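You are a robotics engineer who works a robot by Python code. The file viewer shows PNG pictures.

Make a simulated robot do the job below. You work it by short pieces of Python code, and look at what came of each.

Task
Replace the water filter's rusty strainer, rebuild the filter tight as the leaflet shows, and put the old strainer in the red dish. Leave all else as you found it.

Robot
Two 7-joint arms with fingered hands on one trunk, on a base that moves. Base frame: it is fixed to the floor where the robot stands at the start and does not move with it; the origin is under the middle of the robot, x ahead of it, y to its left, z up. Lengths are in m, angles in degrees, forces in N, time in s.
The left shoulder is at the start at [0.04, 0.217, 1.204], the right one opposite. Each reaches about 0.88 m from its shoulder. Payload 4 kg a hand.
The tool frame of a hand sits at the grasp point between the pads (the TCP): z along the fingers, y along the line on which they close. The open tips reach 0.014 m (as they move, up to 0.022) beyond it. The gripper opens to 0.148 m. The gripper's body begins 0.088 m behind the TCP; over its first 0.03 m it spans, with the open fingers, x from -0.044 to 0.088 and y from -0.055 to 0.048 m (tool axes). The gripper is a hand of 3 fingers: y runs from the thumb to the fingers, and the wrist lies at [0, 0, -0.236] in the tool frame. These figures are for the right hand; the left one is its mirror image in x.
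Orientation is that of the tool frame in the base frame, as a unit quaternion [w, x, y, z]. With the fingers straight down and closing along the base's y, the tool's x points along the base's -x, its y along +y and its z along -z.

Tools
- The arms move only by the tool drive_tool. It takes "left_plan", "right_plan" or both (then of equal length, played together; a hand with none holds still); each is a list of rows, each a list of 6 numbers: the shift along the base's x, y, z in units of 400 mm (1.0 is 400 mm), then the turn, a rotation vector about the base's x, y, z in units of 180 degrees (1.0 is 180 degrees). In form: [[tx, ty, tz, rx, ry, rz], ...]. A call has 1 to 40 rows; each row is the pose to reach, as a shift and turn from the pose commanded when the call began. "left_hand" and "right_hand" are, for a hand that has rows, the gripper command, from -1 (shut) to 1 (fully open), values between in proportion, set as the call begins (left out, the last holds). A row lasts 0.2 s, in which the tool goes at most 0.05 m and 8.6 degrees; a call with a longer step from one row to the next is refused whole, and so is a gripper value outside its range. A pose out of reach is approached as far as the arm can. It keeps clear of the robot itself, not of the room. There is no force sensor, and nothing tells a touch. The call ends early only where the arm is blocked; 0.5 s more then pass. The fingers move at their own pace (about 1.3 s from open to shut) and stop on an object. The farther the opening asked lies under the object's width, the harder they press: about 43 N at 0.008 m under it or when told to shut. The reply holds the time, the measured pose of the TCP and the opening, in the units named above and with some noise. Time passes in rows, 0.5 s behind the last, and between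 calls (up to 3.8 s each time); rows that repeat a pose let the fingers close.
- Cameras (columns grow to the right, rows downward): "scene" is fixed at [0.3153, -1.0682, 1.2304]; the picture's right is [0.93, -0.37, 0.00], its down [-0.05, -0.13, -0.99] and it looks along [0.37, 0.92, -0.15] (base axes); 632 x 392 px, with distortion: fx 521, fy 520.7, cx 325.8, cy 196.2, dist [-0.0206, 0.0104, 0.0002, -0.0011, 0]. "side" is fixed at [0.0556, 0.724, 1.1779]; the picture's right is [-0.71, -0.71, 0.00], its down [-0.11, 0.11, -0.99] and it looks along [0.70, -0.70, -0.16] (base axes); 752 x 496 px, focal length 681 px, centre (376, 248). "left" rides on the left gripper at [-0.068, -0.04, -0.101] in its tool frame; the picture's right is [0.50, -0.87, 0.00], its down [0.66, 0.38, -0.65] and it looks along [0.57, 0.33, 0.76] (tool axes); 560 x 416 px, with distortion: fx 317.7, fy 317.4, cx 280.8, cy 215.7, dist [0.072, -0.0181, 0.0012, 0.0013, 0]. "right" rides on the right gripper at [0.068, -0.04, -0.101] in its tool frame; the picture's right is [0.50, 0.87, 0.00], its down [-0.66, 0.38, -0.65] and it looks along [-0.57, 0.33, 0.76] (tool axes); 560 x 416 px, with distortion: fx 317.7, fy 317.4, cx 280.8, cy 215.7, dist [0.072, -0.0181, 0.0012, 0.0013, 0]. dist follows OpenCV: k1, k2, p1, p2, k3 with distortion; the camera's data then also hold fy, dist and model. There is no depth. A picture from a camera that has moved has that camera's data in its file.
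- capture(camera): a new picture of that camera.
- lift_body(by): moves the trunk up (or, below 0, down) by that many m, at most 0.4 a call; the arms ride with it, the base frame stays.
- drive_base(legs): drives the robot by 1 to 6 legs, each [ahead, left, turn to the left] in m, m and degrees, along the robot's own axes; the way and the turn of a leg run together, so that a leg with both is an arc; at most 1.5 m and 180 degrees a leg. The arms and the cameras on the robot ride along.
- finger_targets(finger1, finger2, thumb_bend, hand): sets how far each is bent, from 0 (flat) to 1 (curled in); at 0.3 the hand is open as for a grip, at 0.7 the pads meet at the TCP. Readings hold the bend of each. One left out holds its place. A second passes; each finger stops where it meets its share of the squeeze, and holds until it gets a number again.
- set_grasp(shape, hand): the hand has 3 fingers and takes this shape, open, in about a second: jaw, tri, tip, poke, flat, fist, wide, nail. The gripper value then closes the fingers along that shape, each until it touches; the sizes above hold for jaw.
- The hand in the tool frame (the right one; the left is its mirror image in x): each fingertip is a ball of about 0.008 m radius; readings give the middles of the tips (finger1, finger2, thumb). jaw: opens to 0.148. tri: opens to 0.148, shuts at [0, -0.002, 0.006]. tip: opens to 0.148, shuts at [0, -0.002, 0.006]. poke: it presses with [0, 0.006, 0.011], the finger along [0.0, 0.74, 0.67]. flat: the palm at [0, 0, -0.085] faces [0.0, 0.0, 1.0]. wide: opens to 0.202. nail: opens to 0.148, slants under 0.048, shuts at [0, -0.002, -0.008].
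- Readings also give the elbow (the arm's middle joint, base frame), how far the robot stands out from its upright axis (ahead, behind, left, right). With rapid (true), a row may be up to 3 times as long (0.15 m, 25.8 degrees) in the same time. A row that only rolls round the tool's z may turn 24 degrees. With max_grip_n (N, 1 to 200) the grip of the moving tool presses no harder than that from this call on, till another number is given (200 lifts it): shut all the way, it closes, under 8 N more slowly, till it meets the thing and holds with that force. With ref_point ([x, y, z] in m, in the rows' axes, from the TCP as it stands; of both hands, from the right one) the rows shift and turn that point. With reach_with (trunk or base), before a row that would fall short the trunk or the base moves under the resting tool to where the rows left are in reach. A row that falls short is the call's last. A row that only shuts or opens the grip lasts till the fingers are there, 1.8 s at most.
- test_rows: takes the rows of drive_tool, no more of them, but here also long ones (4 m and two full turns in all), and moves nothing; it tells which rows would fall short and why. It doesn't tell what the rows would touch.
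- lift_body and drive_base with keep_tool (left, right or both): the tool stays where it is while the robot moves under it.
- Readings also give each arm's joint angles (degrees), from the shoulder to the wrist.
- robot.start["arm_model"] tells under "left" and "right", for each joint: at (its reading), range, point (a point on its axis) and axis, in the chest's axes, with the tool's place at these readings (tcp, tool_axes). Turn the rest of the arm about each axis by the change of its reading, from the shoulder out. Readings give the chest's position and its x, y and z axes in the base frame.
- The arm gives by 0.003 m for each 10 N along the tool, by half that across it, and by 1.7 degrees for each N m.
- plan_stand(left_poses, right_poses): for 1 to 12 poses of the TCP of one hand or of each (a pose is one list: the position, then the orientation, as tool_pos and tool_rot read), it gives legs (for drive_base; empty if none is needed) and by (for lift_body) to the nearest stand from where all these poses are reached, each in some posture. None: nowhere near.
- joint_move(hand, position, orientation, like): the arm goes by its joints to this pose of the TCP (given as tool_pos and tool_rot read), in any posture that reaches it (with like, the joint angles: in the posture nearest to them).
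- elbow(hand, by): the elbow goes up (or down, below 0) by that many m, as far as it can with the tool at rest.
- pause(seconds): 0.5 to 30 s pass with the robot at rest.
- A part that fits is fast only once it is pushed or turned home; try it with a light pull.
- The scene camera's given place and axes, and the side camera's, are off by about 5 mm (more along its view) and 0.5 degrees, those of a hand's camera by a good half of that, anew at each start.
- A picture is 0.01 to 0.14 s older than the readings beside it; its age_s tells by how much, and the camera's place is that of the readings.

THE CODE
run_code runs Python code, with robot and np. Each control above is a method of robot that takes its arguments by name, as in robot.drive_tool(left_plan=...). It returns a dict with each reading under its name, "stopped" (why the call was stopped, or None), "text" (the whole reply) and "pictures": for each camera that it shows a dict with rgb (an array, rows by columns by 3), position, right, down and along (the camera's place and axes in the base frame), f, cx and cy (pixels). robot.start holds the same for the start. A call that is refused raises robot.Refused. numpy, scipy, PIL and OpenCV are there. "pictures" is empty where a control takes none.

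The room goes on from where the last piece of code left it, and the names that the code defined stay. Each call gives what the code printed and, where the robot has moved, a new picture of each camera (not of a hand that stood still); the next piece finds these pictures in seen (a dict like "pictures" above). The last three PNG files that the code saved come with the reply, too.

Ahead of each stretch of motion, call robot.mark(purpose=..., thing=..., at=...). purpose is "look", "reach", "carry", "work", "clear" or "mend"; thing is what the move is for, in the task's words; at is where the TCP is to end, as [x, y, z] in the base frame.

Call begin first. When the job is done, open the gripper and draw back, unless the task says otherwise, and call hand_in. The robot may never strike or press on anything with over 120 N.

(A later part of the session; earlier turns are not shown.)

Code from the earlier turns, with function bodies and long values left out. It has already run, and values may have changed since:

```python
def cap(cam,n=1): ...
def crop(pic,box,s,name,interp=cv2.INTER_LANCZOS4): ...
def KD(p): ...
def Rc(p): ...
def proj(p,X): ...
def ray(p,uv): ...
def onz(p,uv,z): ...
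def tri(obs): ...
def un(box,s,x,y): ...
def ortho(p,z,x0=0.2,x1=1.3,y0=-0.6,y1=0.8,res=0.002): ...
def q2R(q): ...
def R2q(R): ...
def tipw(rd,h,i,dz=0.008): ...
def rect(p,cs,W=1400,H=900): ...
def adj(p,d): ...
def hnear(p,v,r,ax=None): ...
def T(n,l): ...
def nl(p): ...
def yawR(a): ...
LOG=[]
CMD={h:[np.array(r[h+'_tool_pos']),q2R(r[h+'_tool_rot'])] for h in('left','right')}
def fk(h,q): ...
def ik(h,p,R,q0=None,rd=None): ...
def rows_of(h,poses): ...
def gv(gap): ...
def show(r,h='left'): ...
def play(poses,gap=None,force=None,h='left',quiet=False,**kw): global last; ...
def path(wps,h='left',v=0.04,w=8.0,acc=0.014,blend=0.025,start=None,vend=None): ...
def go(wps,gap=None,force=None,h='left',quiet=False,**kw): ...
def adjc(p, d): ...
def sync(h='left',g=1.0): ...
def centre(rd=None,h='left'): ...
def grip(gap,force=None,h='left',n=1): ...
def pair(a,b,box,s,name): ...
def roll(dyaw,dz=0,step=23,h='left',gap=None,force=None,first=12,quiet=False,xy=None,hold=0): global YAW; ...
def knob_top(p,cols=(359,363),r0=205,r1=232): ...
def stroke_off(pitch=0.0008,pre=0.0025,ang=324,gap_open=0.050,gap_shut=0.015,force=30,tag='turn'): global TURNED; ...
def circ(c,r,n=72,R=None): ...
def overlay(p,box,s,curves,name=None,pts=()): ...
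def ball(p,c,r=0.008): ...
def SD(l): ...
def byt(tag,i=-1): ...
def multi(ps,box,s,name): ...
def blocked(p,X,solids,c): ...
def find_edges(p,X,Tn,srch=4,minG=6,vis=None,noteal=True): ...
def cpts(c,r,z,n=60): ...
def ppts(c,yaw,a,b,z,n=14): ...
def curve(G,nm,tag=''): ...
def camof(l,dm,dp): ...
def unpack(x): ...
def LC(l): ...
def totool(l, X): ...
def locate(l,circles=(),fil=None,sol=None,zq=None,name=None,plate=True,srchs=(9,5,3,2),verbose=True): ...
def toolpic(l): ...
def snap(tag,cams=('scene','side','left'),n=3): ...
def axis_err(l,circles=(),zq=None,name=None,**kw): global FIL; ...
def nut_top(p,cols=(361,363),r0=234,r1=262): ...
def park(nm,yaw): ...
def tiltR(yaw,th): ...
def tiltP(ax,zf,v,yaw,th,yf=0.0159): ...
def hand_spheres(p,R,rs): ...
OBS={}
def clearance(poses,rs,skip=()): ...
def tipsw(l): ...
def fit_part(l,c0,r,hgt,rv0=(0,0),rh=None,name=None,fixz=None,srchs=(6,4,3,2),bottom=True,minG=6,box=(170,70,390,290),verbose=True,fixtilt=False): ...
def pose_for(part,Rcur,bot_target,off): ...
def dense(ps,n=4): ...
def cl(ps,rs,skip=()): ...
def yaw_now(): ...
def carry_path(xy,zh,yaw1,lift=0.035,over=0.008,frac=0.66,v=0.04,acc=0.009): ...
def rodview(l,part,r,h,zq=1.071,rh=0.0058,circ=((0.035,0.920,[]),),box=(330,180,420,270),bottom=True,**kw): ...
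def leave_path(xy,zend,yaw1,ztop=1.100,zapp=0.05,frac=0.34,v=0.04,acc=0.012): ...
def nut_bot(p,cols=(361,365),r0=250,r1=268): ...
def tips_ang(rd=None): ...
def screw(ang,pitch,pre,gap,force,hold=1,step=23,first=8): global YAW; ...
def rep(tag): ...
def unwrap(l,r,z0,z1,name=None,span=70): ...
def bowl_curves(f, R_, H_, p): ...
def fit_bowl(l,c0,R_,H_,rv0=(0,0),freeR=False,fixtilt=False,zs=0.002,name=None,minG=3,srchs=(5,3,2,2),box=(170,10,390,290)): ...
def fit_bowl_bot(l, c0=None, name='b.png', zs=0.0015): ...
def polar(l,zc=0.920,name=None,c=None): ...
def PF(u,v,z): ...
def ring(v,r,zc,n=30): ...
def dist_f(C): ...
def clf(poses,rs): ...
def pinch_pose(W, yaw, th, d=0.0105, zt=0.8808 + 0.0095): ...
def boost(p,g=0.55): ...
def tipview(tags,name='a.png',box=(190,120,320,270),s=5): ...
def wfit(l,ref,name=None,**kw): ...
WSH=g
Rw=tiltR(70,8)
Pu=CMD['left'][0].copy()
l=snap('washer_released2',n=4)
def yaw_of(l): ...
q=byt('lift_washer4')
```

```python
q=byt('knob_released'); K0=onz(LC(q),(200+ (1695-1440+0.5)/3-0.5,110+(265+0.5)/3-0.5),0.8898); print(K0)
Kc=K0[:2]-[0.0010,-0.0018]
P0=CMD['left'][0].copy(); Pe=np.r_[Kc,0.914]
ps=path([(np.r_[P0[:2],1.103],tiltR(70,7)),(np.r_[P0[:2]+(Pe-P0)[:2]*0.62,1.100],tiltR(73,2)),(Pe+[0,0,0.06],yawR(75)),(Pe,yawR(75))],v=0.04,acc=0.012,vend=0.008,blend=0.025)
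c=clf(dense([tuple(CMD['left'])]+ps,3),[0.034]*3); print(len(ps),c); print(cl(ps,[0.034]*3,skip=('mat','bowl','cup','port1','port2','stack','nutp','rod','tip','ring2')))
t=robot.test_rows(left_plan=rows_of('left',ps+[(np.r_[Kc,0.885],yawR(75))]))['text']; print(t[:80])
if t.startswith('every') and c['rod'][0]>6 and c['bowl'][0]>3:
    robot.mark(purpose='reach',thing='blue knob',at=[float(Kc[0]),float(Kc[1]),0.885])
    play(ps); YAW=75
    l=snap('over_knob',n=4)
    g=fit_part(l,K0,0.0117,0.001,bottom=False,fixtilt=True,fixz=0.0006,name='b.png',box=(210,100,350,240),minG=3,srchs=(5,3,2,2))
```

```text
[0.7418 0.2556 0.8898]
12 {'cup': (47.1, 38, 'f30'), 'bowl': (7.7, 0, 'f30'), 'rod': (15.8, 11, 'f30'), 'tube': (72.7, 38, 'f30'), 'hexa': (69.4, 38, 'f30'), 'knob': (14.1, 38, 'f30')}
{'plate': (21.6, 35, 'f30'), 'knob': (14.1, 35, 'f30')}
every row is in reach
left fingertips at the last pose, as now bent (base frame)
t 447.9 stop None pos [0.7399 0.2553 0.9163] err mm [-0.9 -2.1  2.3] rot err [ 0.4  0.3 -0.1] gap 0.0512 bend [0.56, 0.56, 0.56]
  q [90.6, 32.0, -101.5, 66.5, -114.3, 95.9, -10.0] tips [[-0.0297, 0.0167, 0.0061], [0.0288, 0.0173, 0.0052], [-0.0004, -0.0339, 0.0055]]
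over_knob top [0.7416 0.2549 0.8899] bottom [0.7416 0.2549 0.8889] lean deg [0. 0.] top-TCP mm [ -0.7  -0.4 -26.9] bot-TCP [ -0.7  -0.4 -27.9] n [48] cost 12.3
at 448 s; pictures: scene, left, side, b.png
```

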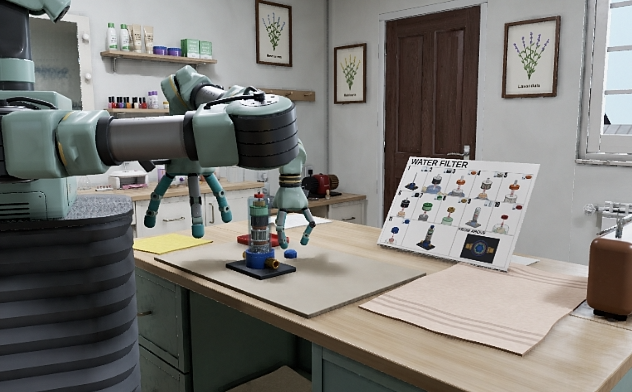

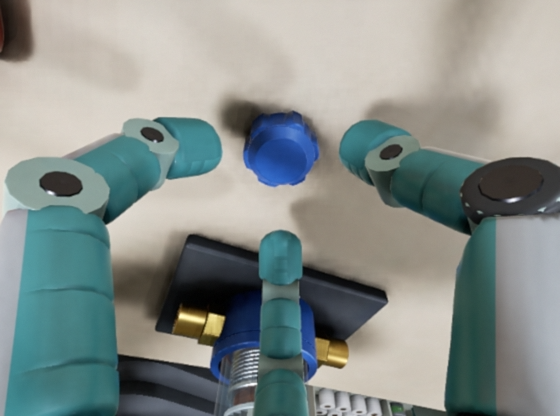

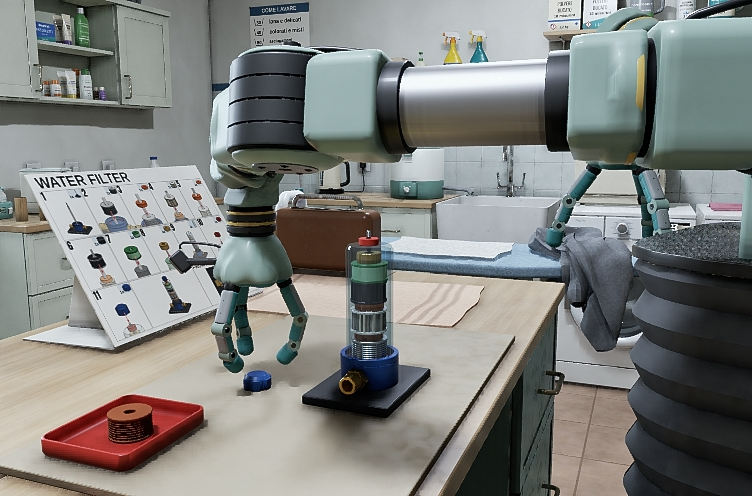

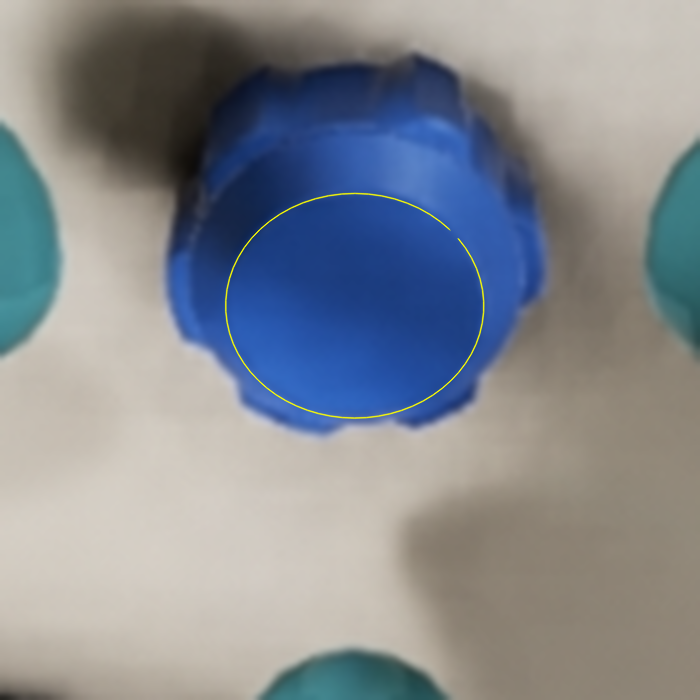

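```python
go([(np.r_[Kc+[-0.0004,0.0],0.8842],yawR(75))],gap=0.044,force=25,v=0.012,acc=0.006,vend=0.004)
l=snap('at_knob2',n=4); pt,Rt=toolpic(l)
g=fit_part(l,np.r_[g['top'][:2],0.8898],0.0117,0.001,bottom=False,fixtilt=True,fixz=0.002,name='b.png',box=(200,110,360,290),minG=3,srchs=(5,3,2,2))
multi([byt('knob_released')['side'],l['side']],(220,350,300,405),10,'c.png')
for t in (2,13,15,16):
    q=LOG[t]; p_,R_=toolpic(q); gg=fit_part(q,p_+[0,0,0.005]+(R_.apply([-0.002,-0.001,0]) if t==16 else 0),0.0117,0.001,bottom=False,fixtilt=True,minG=3,srchs=(5,3,2,2),verbose=False); print(t,np.round(gg['top_t']*1000,1))
print('now',np.round(g['top_t']*1000,1))
```

```text
t 449.2 stop None pos [0.7413 0.2578 0.8851] err mm [0.9 0.4 0.9] rot err [ 0.4  0.3 -0.1] gap 0.0432 bend [0.58, 0.58, 0.59]
  q [87.2, 31.6, -101.2, 65.5, -114.8, 92.7, -8.8] tips [[-0.0262, 0.0152, 0.0062], [0.0262, 0.0148, 0.0065], [-0.0002, -0.0296, 0.0059]]
at_knob2 top [0.7449 0.258  0.894 ] bottom [0.7449 0.258  0.893 ] lean deg [ 0. -0.] top-TCP mm [2.4 2.3 9.2] bot-TCP [2.4 2.3 8.2] n [47] cost 23.1
2 [-1.7  1.1 -7.4]
13 [ 0.3  0.3 -7.1]
15 [-0.2 -0.3 -7.1]
16 [-4.5 -2.7 -8.6]
now [-2.9 -1.7 -9.2]
at 449 s; pictures: scene, left, side, b.png, c.png
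```

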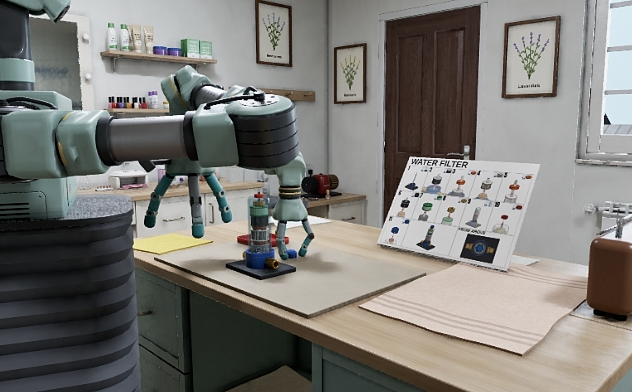

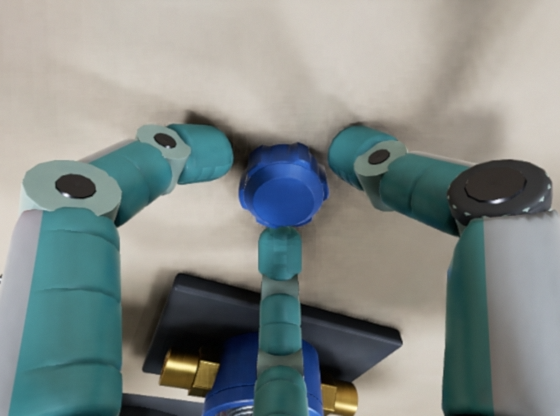

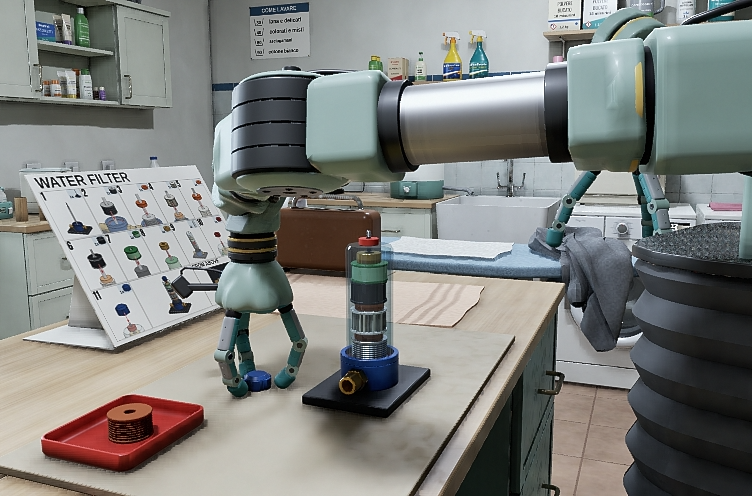

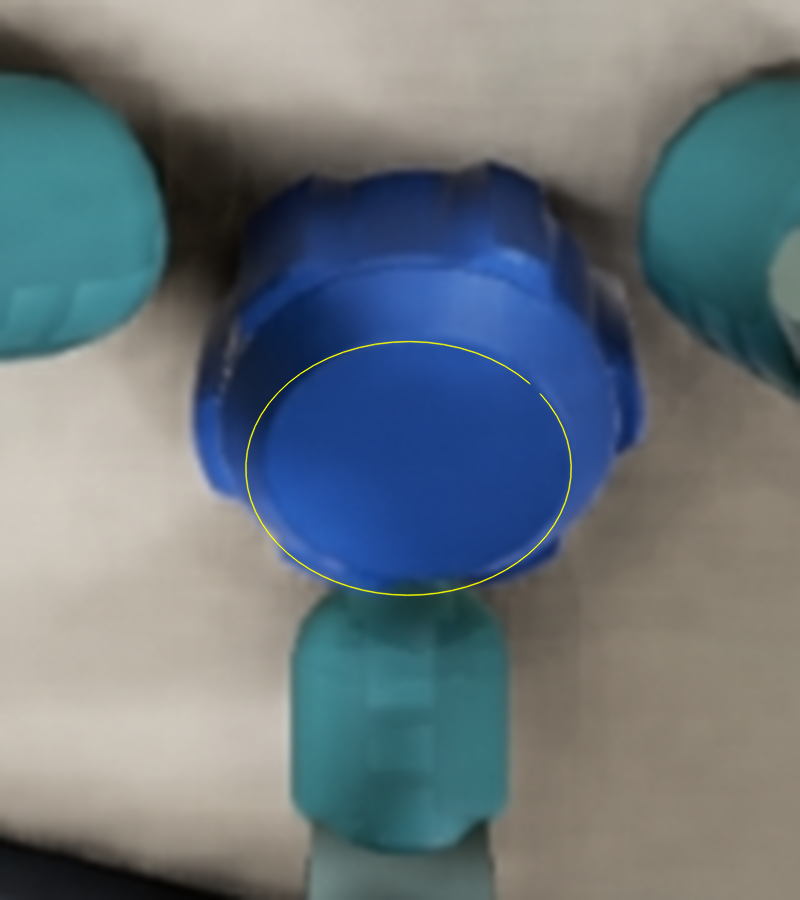

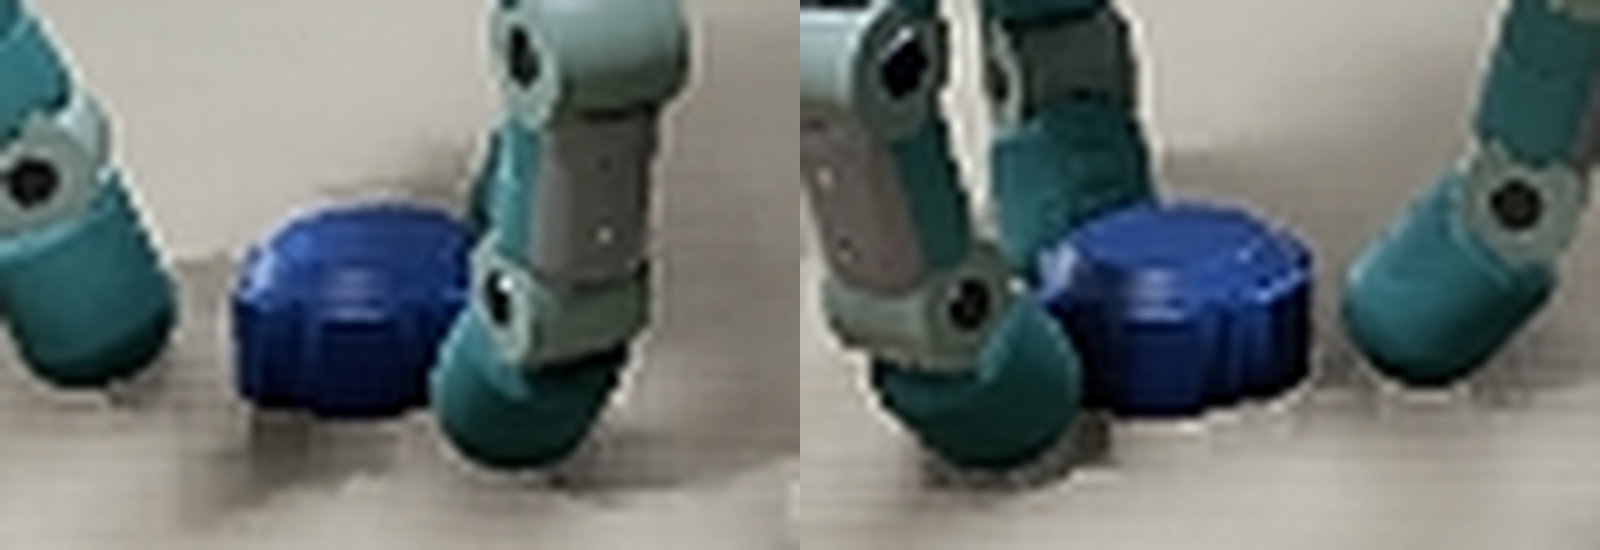

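```python
Pu=CMD['left'][0].copy()
play([(Pu+[0.0006,-0.0008,0.0004],yawR(75))]*2,gap=0.015,force=25)
l=snap('grip_knob2',n=6); centre()
multi([LOG[13]['left'],l['left']],(200,110,360,290),5,'a.png')
multi([byt('at_knob2')['side'],l['side']],(220,350,300,405),10,'c.png')
```

```text
t 450.2 stop None pos [0.7397 0.2556 0.8852] err mm [-1.3 -1.   0.6] rot err [ 0.3  0.2 -0.1] gap 0.0305 bend [0.63, 0.62, 0.62]
  q [87.2, 31.5, -101.2, 65.4, -114.8, 92.7, -8.8] tips [[-0.0191, 0.0109, 0.0039], [0.0203, 0.0112, 0.0054], [-0.0003, -0.0212, 0.0058]]
  centre tool mm [0.7 0.9 5. ] R mm 14.1 world [0.7386 0.2552 0.8802]
at 450 s; pictures: scene, left, side, a.png, c.png
```

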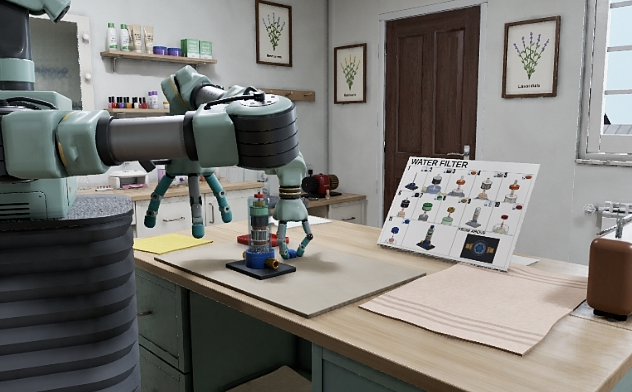

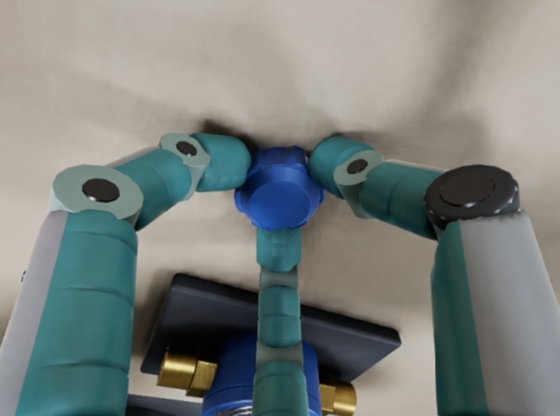

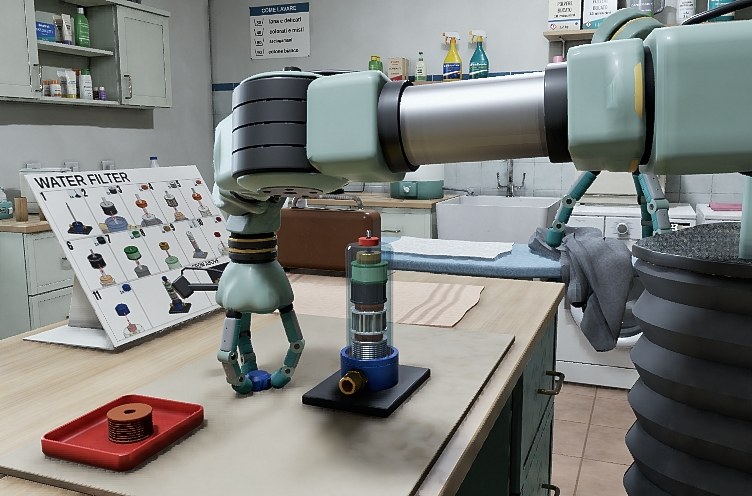

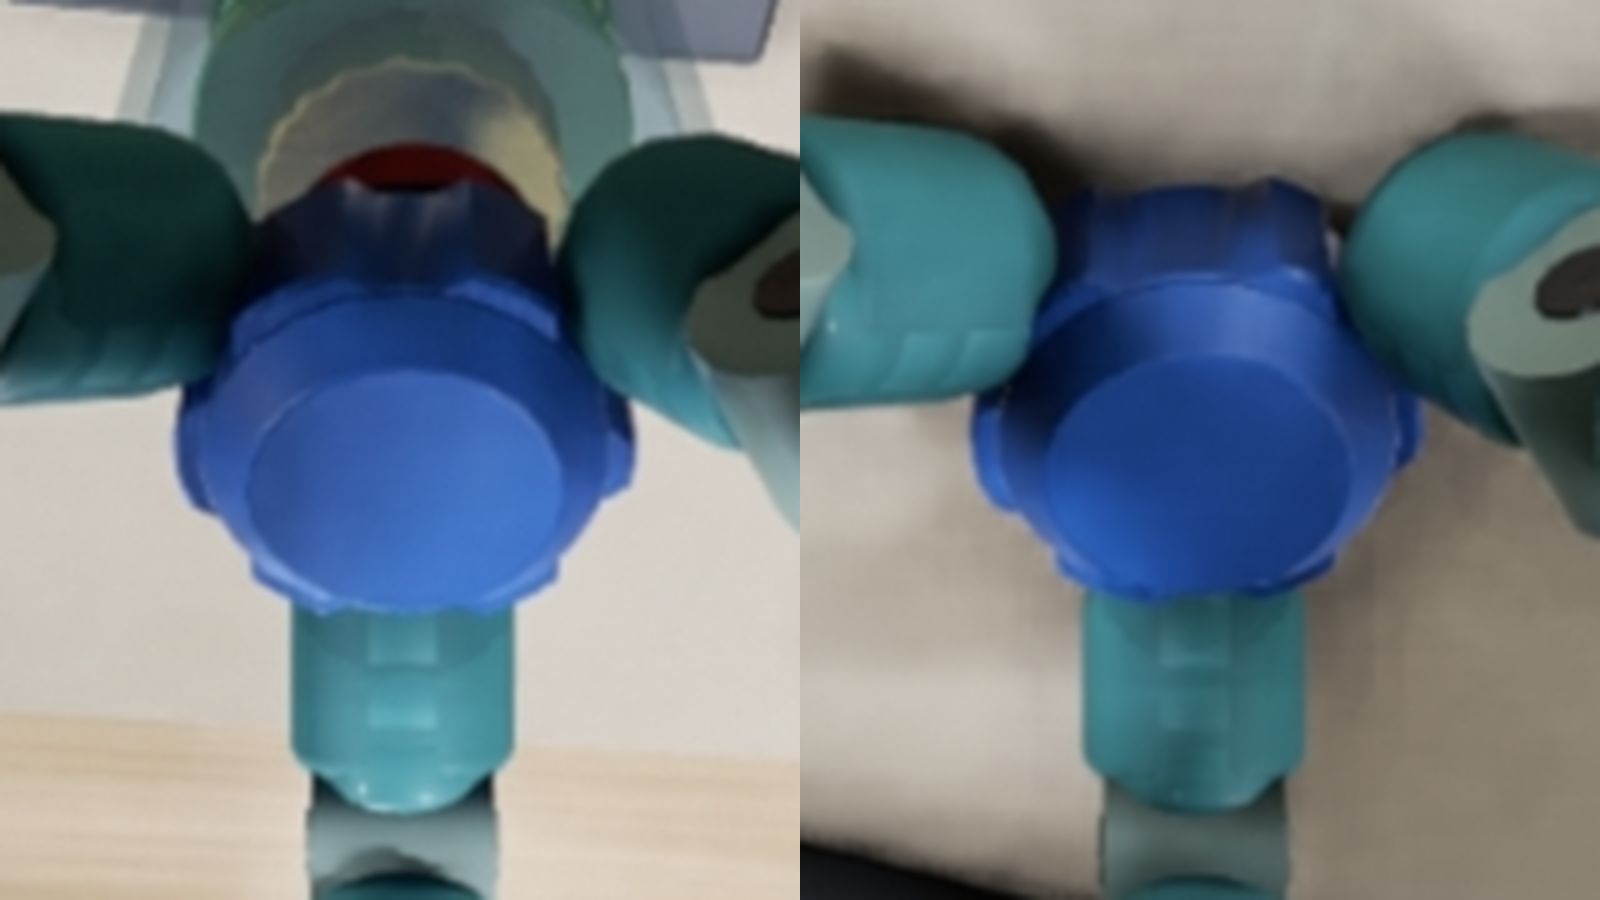

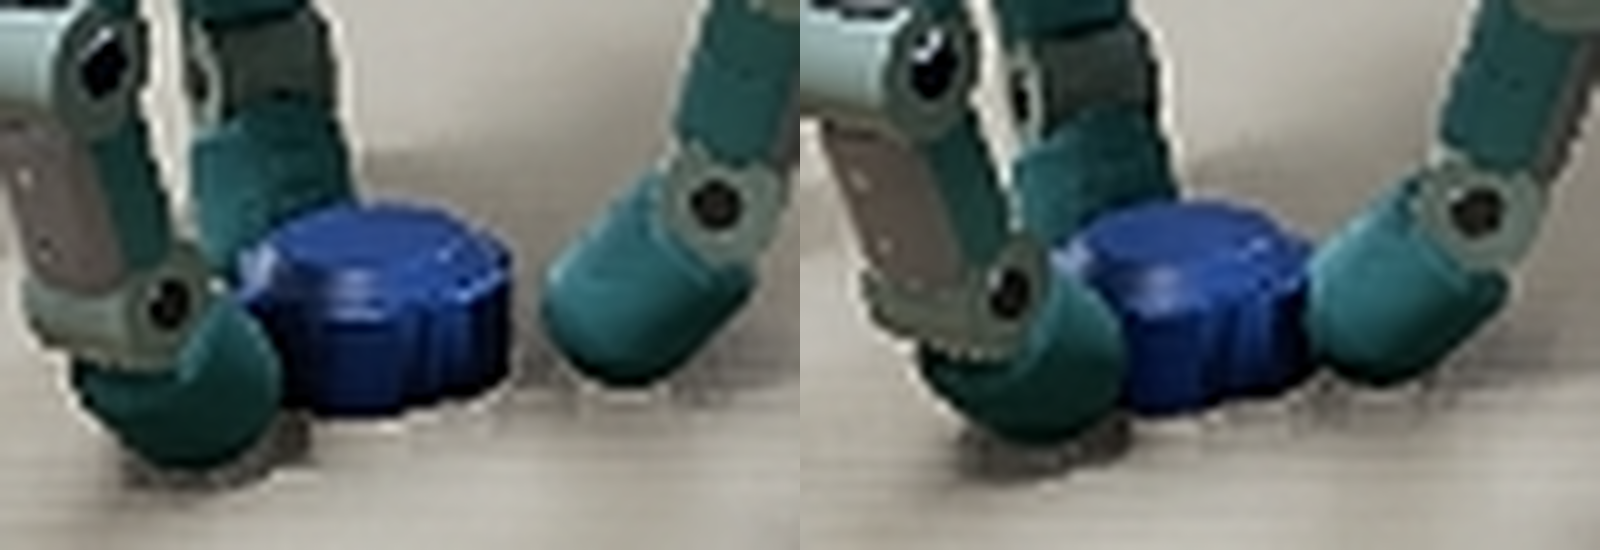

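```python
OBS.pop('knob',None); OBS['knob']=(np.array([2.,2.]),0.018,0.889)
ps=carry_path([0.6330,0.1640],1.0905,75,lift=0.06,over=0.014,frac=0.45,acc=0.008)
c=clf(dense([tuple(CMD['left'])]+ps,3),[0.022]*3); print(len(ps),c)
if c['rod'][0]>6 and c['bowl'][0]>8:
    robot.mark(purpose='carry',thing='blue knob',at=[0.6330,0.1640,1.079])
    play(ps)
    l=snap('knob_over',n=6); pt,Rt=toolpic(l)
    g=fit_part(l,pt+[0,0,0.005],0.0117,0.001,bottom=False,fixtilt=True,fixz=0.001,name='b.png',box=(200,110,360,290),minG=3,srchs=(3,2,2))
    f,A=locate(l,[(0.035,0.920,[])],zq=1.071,name='a.png'); print('rod-knob',np.round((A-g['top'])[:2]*1000,1),'tool-CMD',np.round((pt-CMD['left'][0])*1000,1))
    overlay(SD(l),(335,190,405,260),14,[],'c.png')
```

```text
13 {'cup': (47.3, 0, 'f30'), 'bowl': (20.5, 41, 'f150'), 'rod': (13.1, 41, 'f270'), 'tube': (72.8, 0, 'f30'), 'hexa': (69.5, 0, 'f30'), 'knob': (2030.7, 0, 'cam')}
t 453.2 stop None pos [0.6319 0.1633 1.0913] err mm [-1.1 -0.7  0.8] rot err [ 0.4  0.3 -0.1] gap 0.0306 bend [0.63, 0.62, 0.62]
  q [109.3, 33.6, -95.9, 95.8, -111.6, 114.4, 9.0] tips [[-0.0176, 0.0109, 0.0049], [0.0203, 0.0112, 0.0054], [-0.0003, -0.0212, 0.0058]]
knob_over top [0.634  0.162  1.0983] bottom [0.634  0.162  1.0973] lean deg [0. 0.] top-TCP mm [-0.4  0.1  6.7] bot-TCP [-0.4  0.1  5.7] n [48] cost 17.7
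knob_over axis [0.6349 0.1621] axis-TCP mm [ 3.  -1.2] in tool [ 0.5 -3.3] yaw 21.5 dz 0.5 n [25, 37] cost 21.9
rod-knob [0.9 0. ] tool-CMD [ 1.4 -2.   1.1]
at 453 s; pictures: scene, left, side, b.png, a.png, c.png
```

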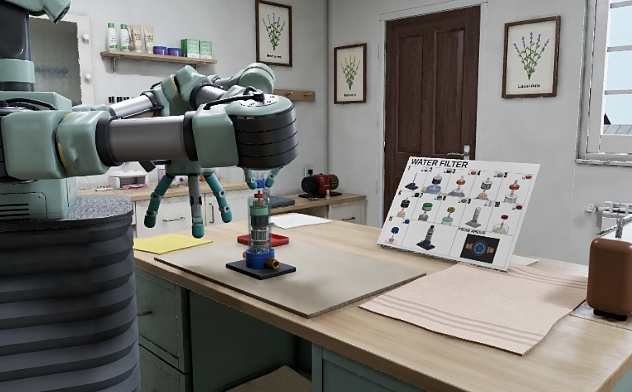

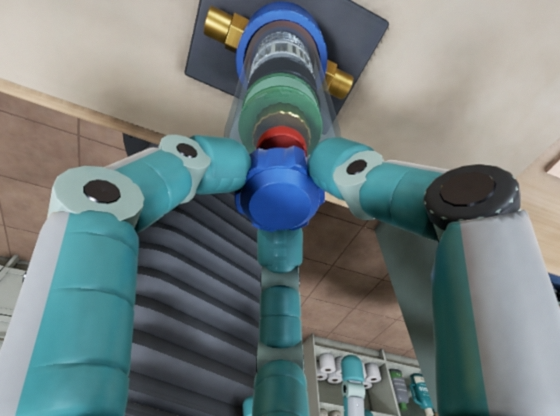

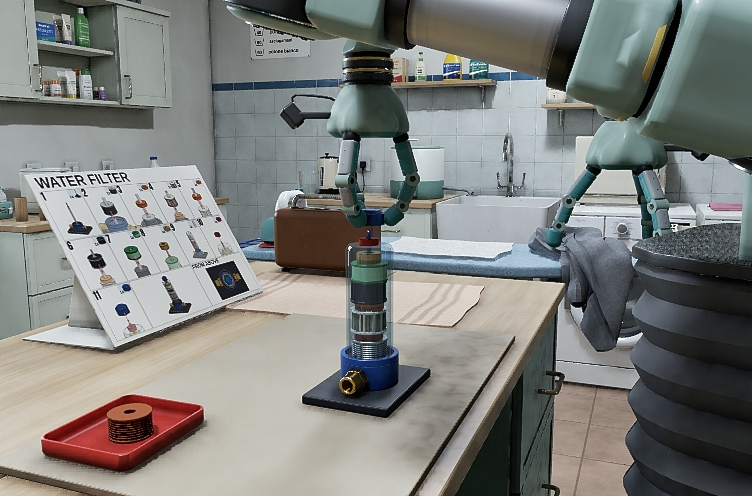

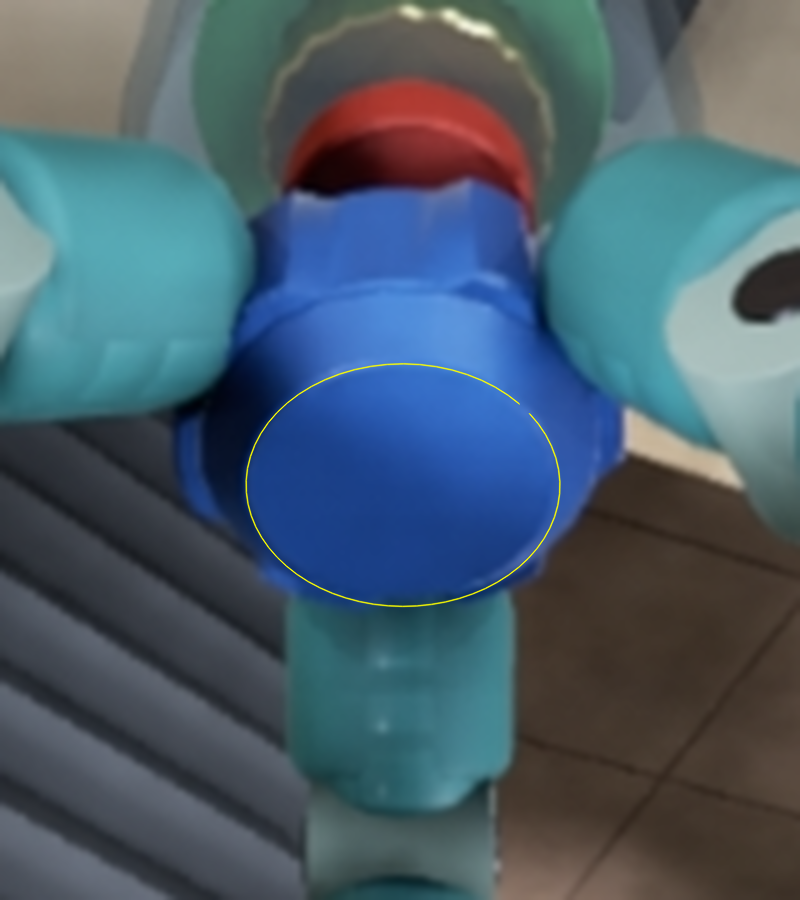

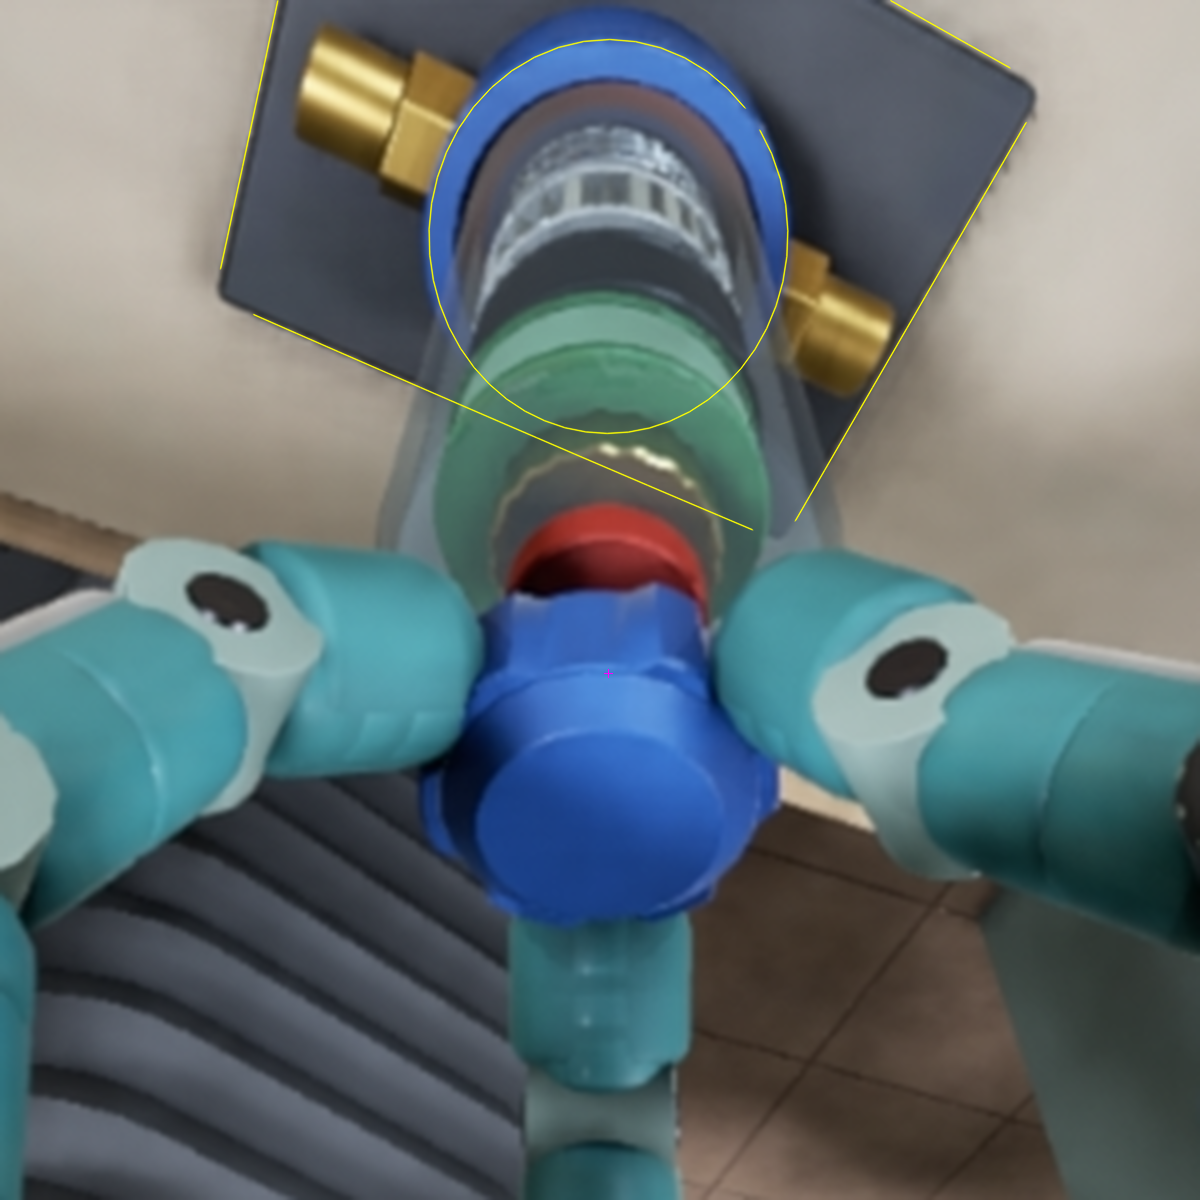

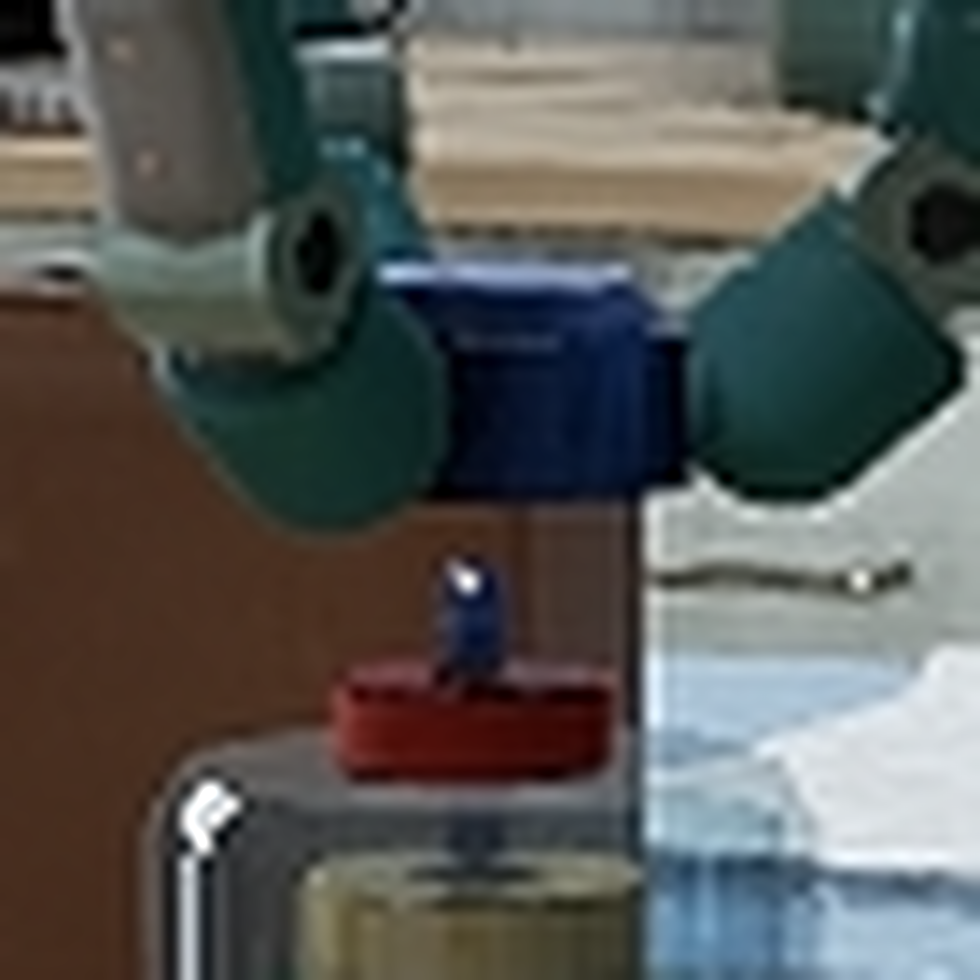

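```python
Pu=CMD['left'][0].copy()
play([(Pu+[0.0009,0.0005,-0.003],yawR(75))])
l=snap('knob_over2',n=6); pt,Rt=toolpic(l)
f,A=locate(l,[(0.035,0.920,[])],zq=1.071,verbose=False); print('rod-TCP',np.round((A-pt)[:2]*1000,1),'tool-CMD',np.round((pt-CMD['left'][0])*1000,1))
crop(l['left'],(220,100,340,250),7,'b.png')
multi([byt('knob_over')['side'],l['side']],(345,200,400,255),14,'c.png')
```

```text
t 453.8 stop None pos [0.633  0.1629 1.0886] err mm [-0.9 -1.6  1.1] rot err [ 0.4  0.3 -0.1] gap 0.0306 bend [0.63, 0.62, 0.62]
  q [108.9, 33.6, -96.0, 95.7, -111.7, 114.1, 9.0] tips [[-0.0176, 0.0109, 0.0049], [0.0203, 0.0112, 0.0054], [-0.0003, -0.0212, 0.0058]]
rod-TCP [-0.6 -0.1] tool-CMD [ 2.1 -1.   1.3]
at 454 s; pictures: scene, left, side, b.png, c.png
```

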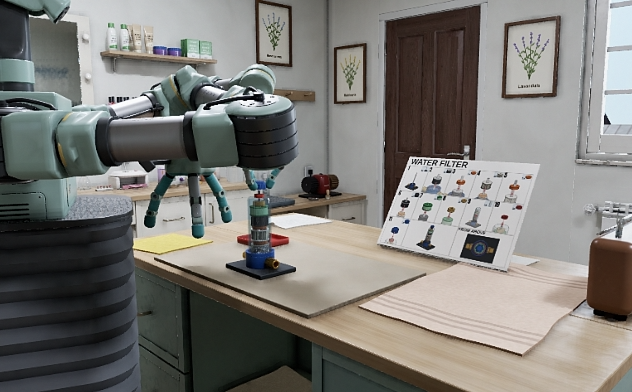

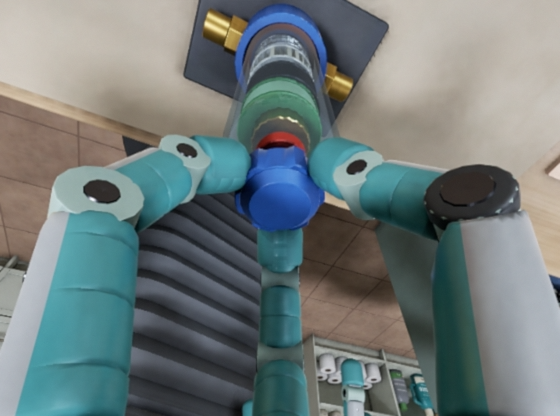

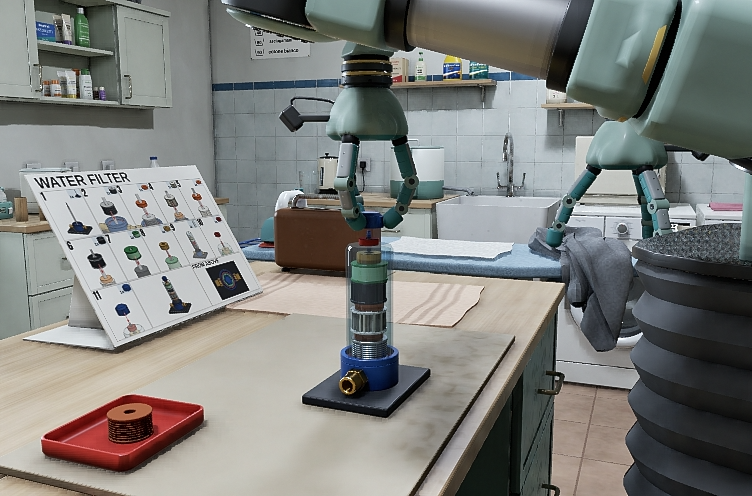

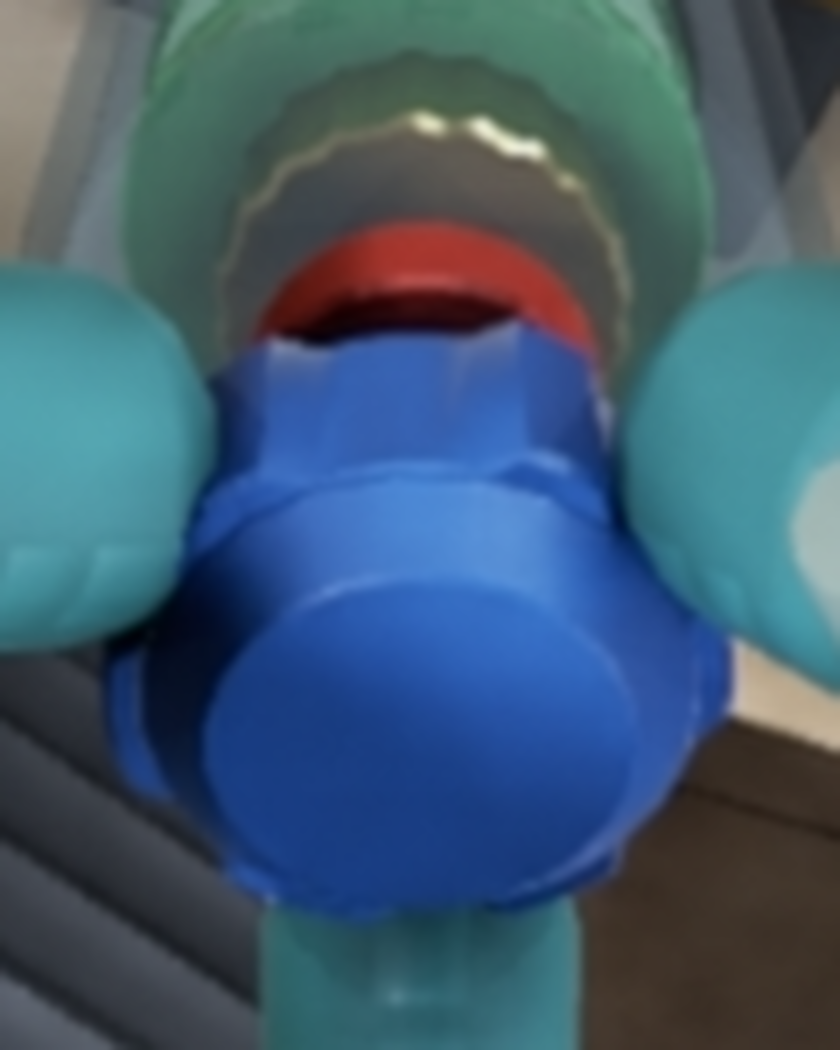

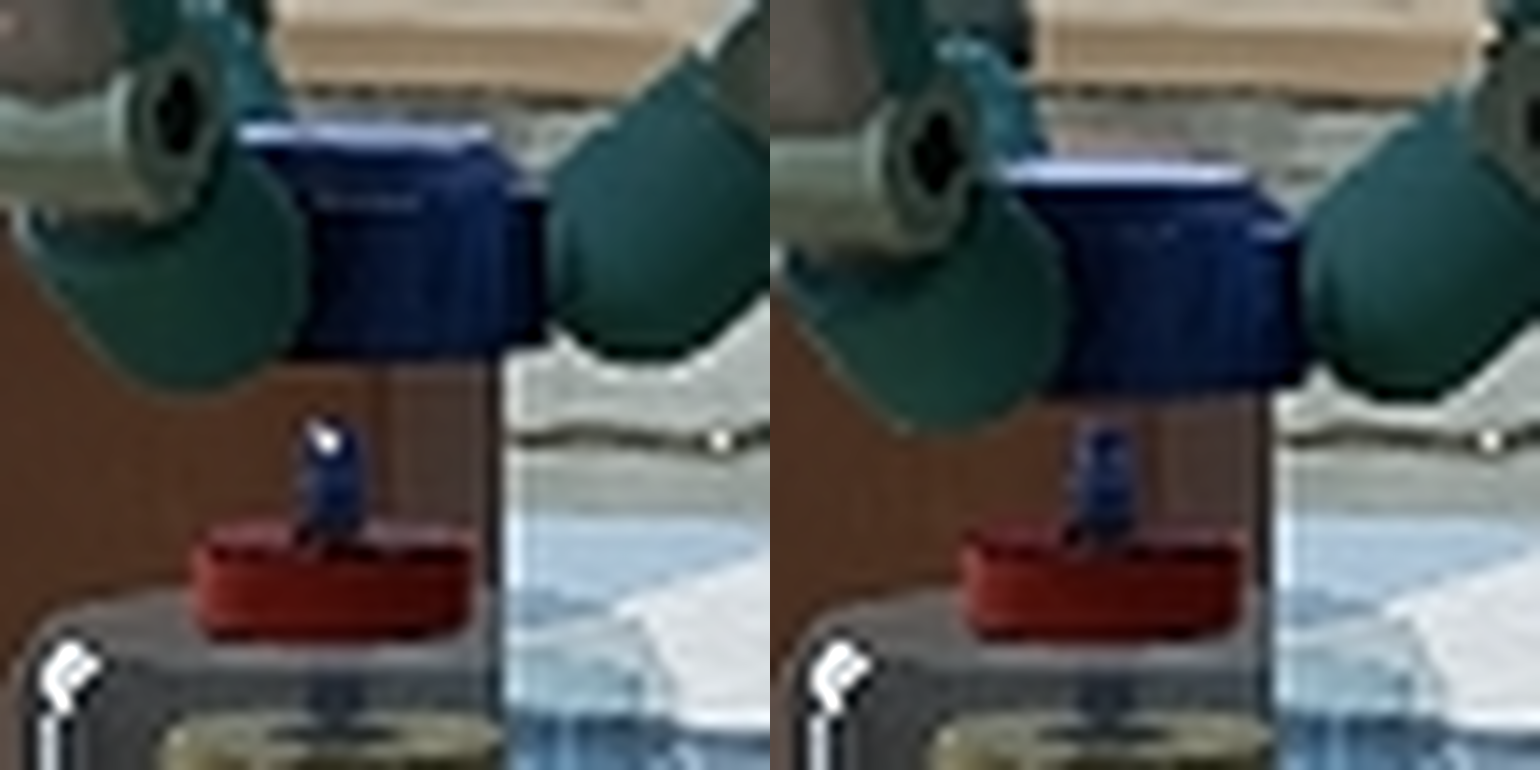

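```python
Pu=CMD['left'][0].copy()
go([(np.r_[Pu[:2]+[-0.0002,0],1.0780],yawR(75))],v=0.003,acc=0.003)
l=snap('knob_start',n=4); pt,Rt=toolpic(l)
f,A=locate(l,[(0.035,0.920,[])],zq=1.071,verbose=False); print('rod-TCP',np.round((A-pt)[:2]*1000,1),'tool-CMD',np.round((pt-CMD['left'][0])*1000,1))
print([round(knob_top(LOG[i]['side']),2) for i in (0,2,5,7,9,11,13)], knob_top(l['side'],cols=(366,372)),[round(knob_top(LOG[i]['side'],cols=(363,369)),2) for i in (0,2,6,8,10,12)])
multi([LOG[12]['side'],l['side']],(345,200,400,255),14,'c.png')
```

```text
t 455.2 stop None pos [0.6348 0.165  1.0811] err mm [1.1 0.5 3.1] rot err [ 0.3  0.1 -0.1] gap 0.0306 bend [0.63, 0.62, 0.62]
  q [108.0, 34.0, -96.1, 96.4, -112.1, 113.2, 9.7] tips [[-0.0176, 0.0109, 0.0049], [0.0205, 0.0114, 0.0045], [-0.0003, -0.0212, 0.0058]]
rod-TCP [-0.6 -1.1] tool-CMD [ 1.  -1.1  2.6]
[np.float64(221.4), np.float64(221.47), np.float64(220.88), np.float64(220.24), np.float64(219.26), np.float64(218.4), np.float64(214.97)] 217.56444444444443 [np.float64(221.21), np.float64(220.41), np.float64(219.26), np.float64(219.18), np.float64(218.32), np.float64(217.61)]
at 455 s; pictures: scene, left, side, c.png
```

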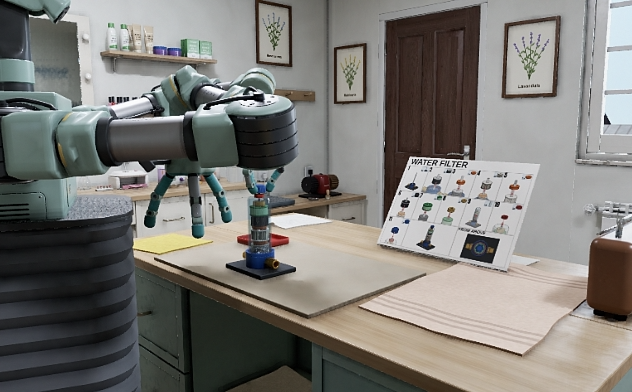

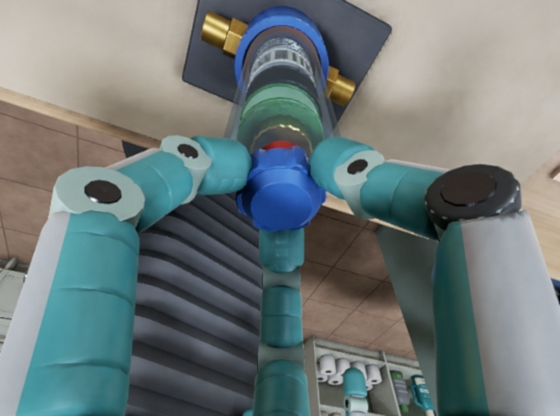

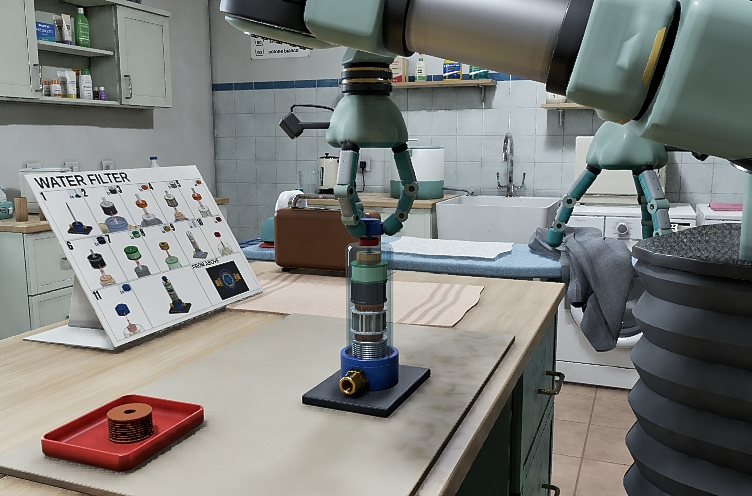

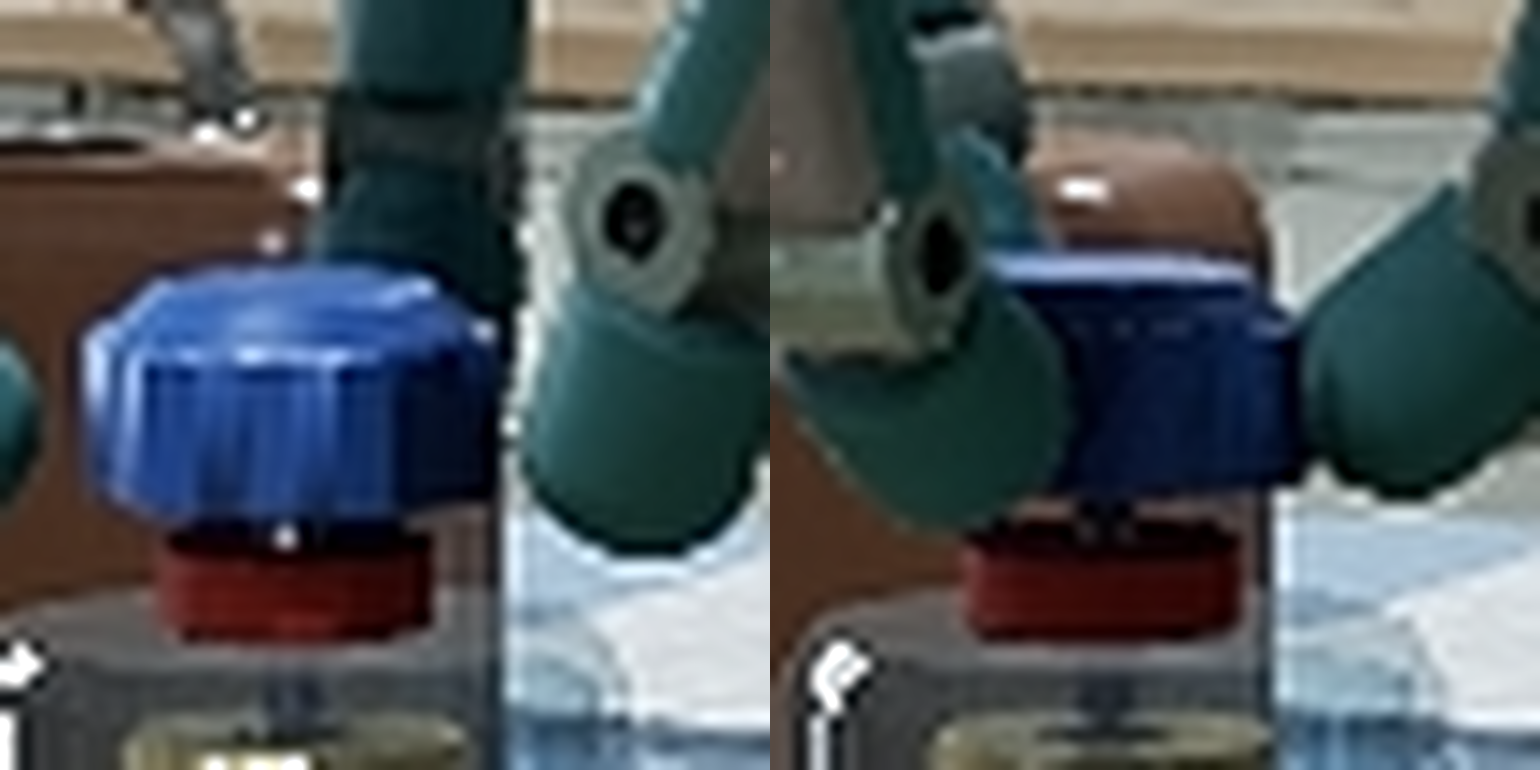

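```python
robot.mark(purpose='work',thing='blue knob',at=[0.6333,0.1641,1.0735])
CMD['left'][0]; ON=0
screw(163,0.001,0.0004,0.015,25,hold=0); ON+=163
l,an=rep('knob_on1'); print(knob_top(l['side'],cols=(362,366)))
multi([LOG[12]['side'],byt('knob_start')['side'],l['side']],(345,200,400,255),11,'c.png')
multi([LOG[12]['left'],l['left']],(200,90,360,290),4,'b.png')
```

```text
knob_on1 ON 163 yaw -88 None lag [-0.5 -0.3 -0.8] [22.1 22.8 21.8] gap 0.0306 rot err [-0.2  0.3 -0.4] tool-CMD [-0.5 -3.1  1.6] plate 21.4 rod-TCP [0.5 0.3]
218.32748538011697
at 457 s; pictures: scene, left, side, c.png, b.png
```

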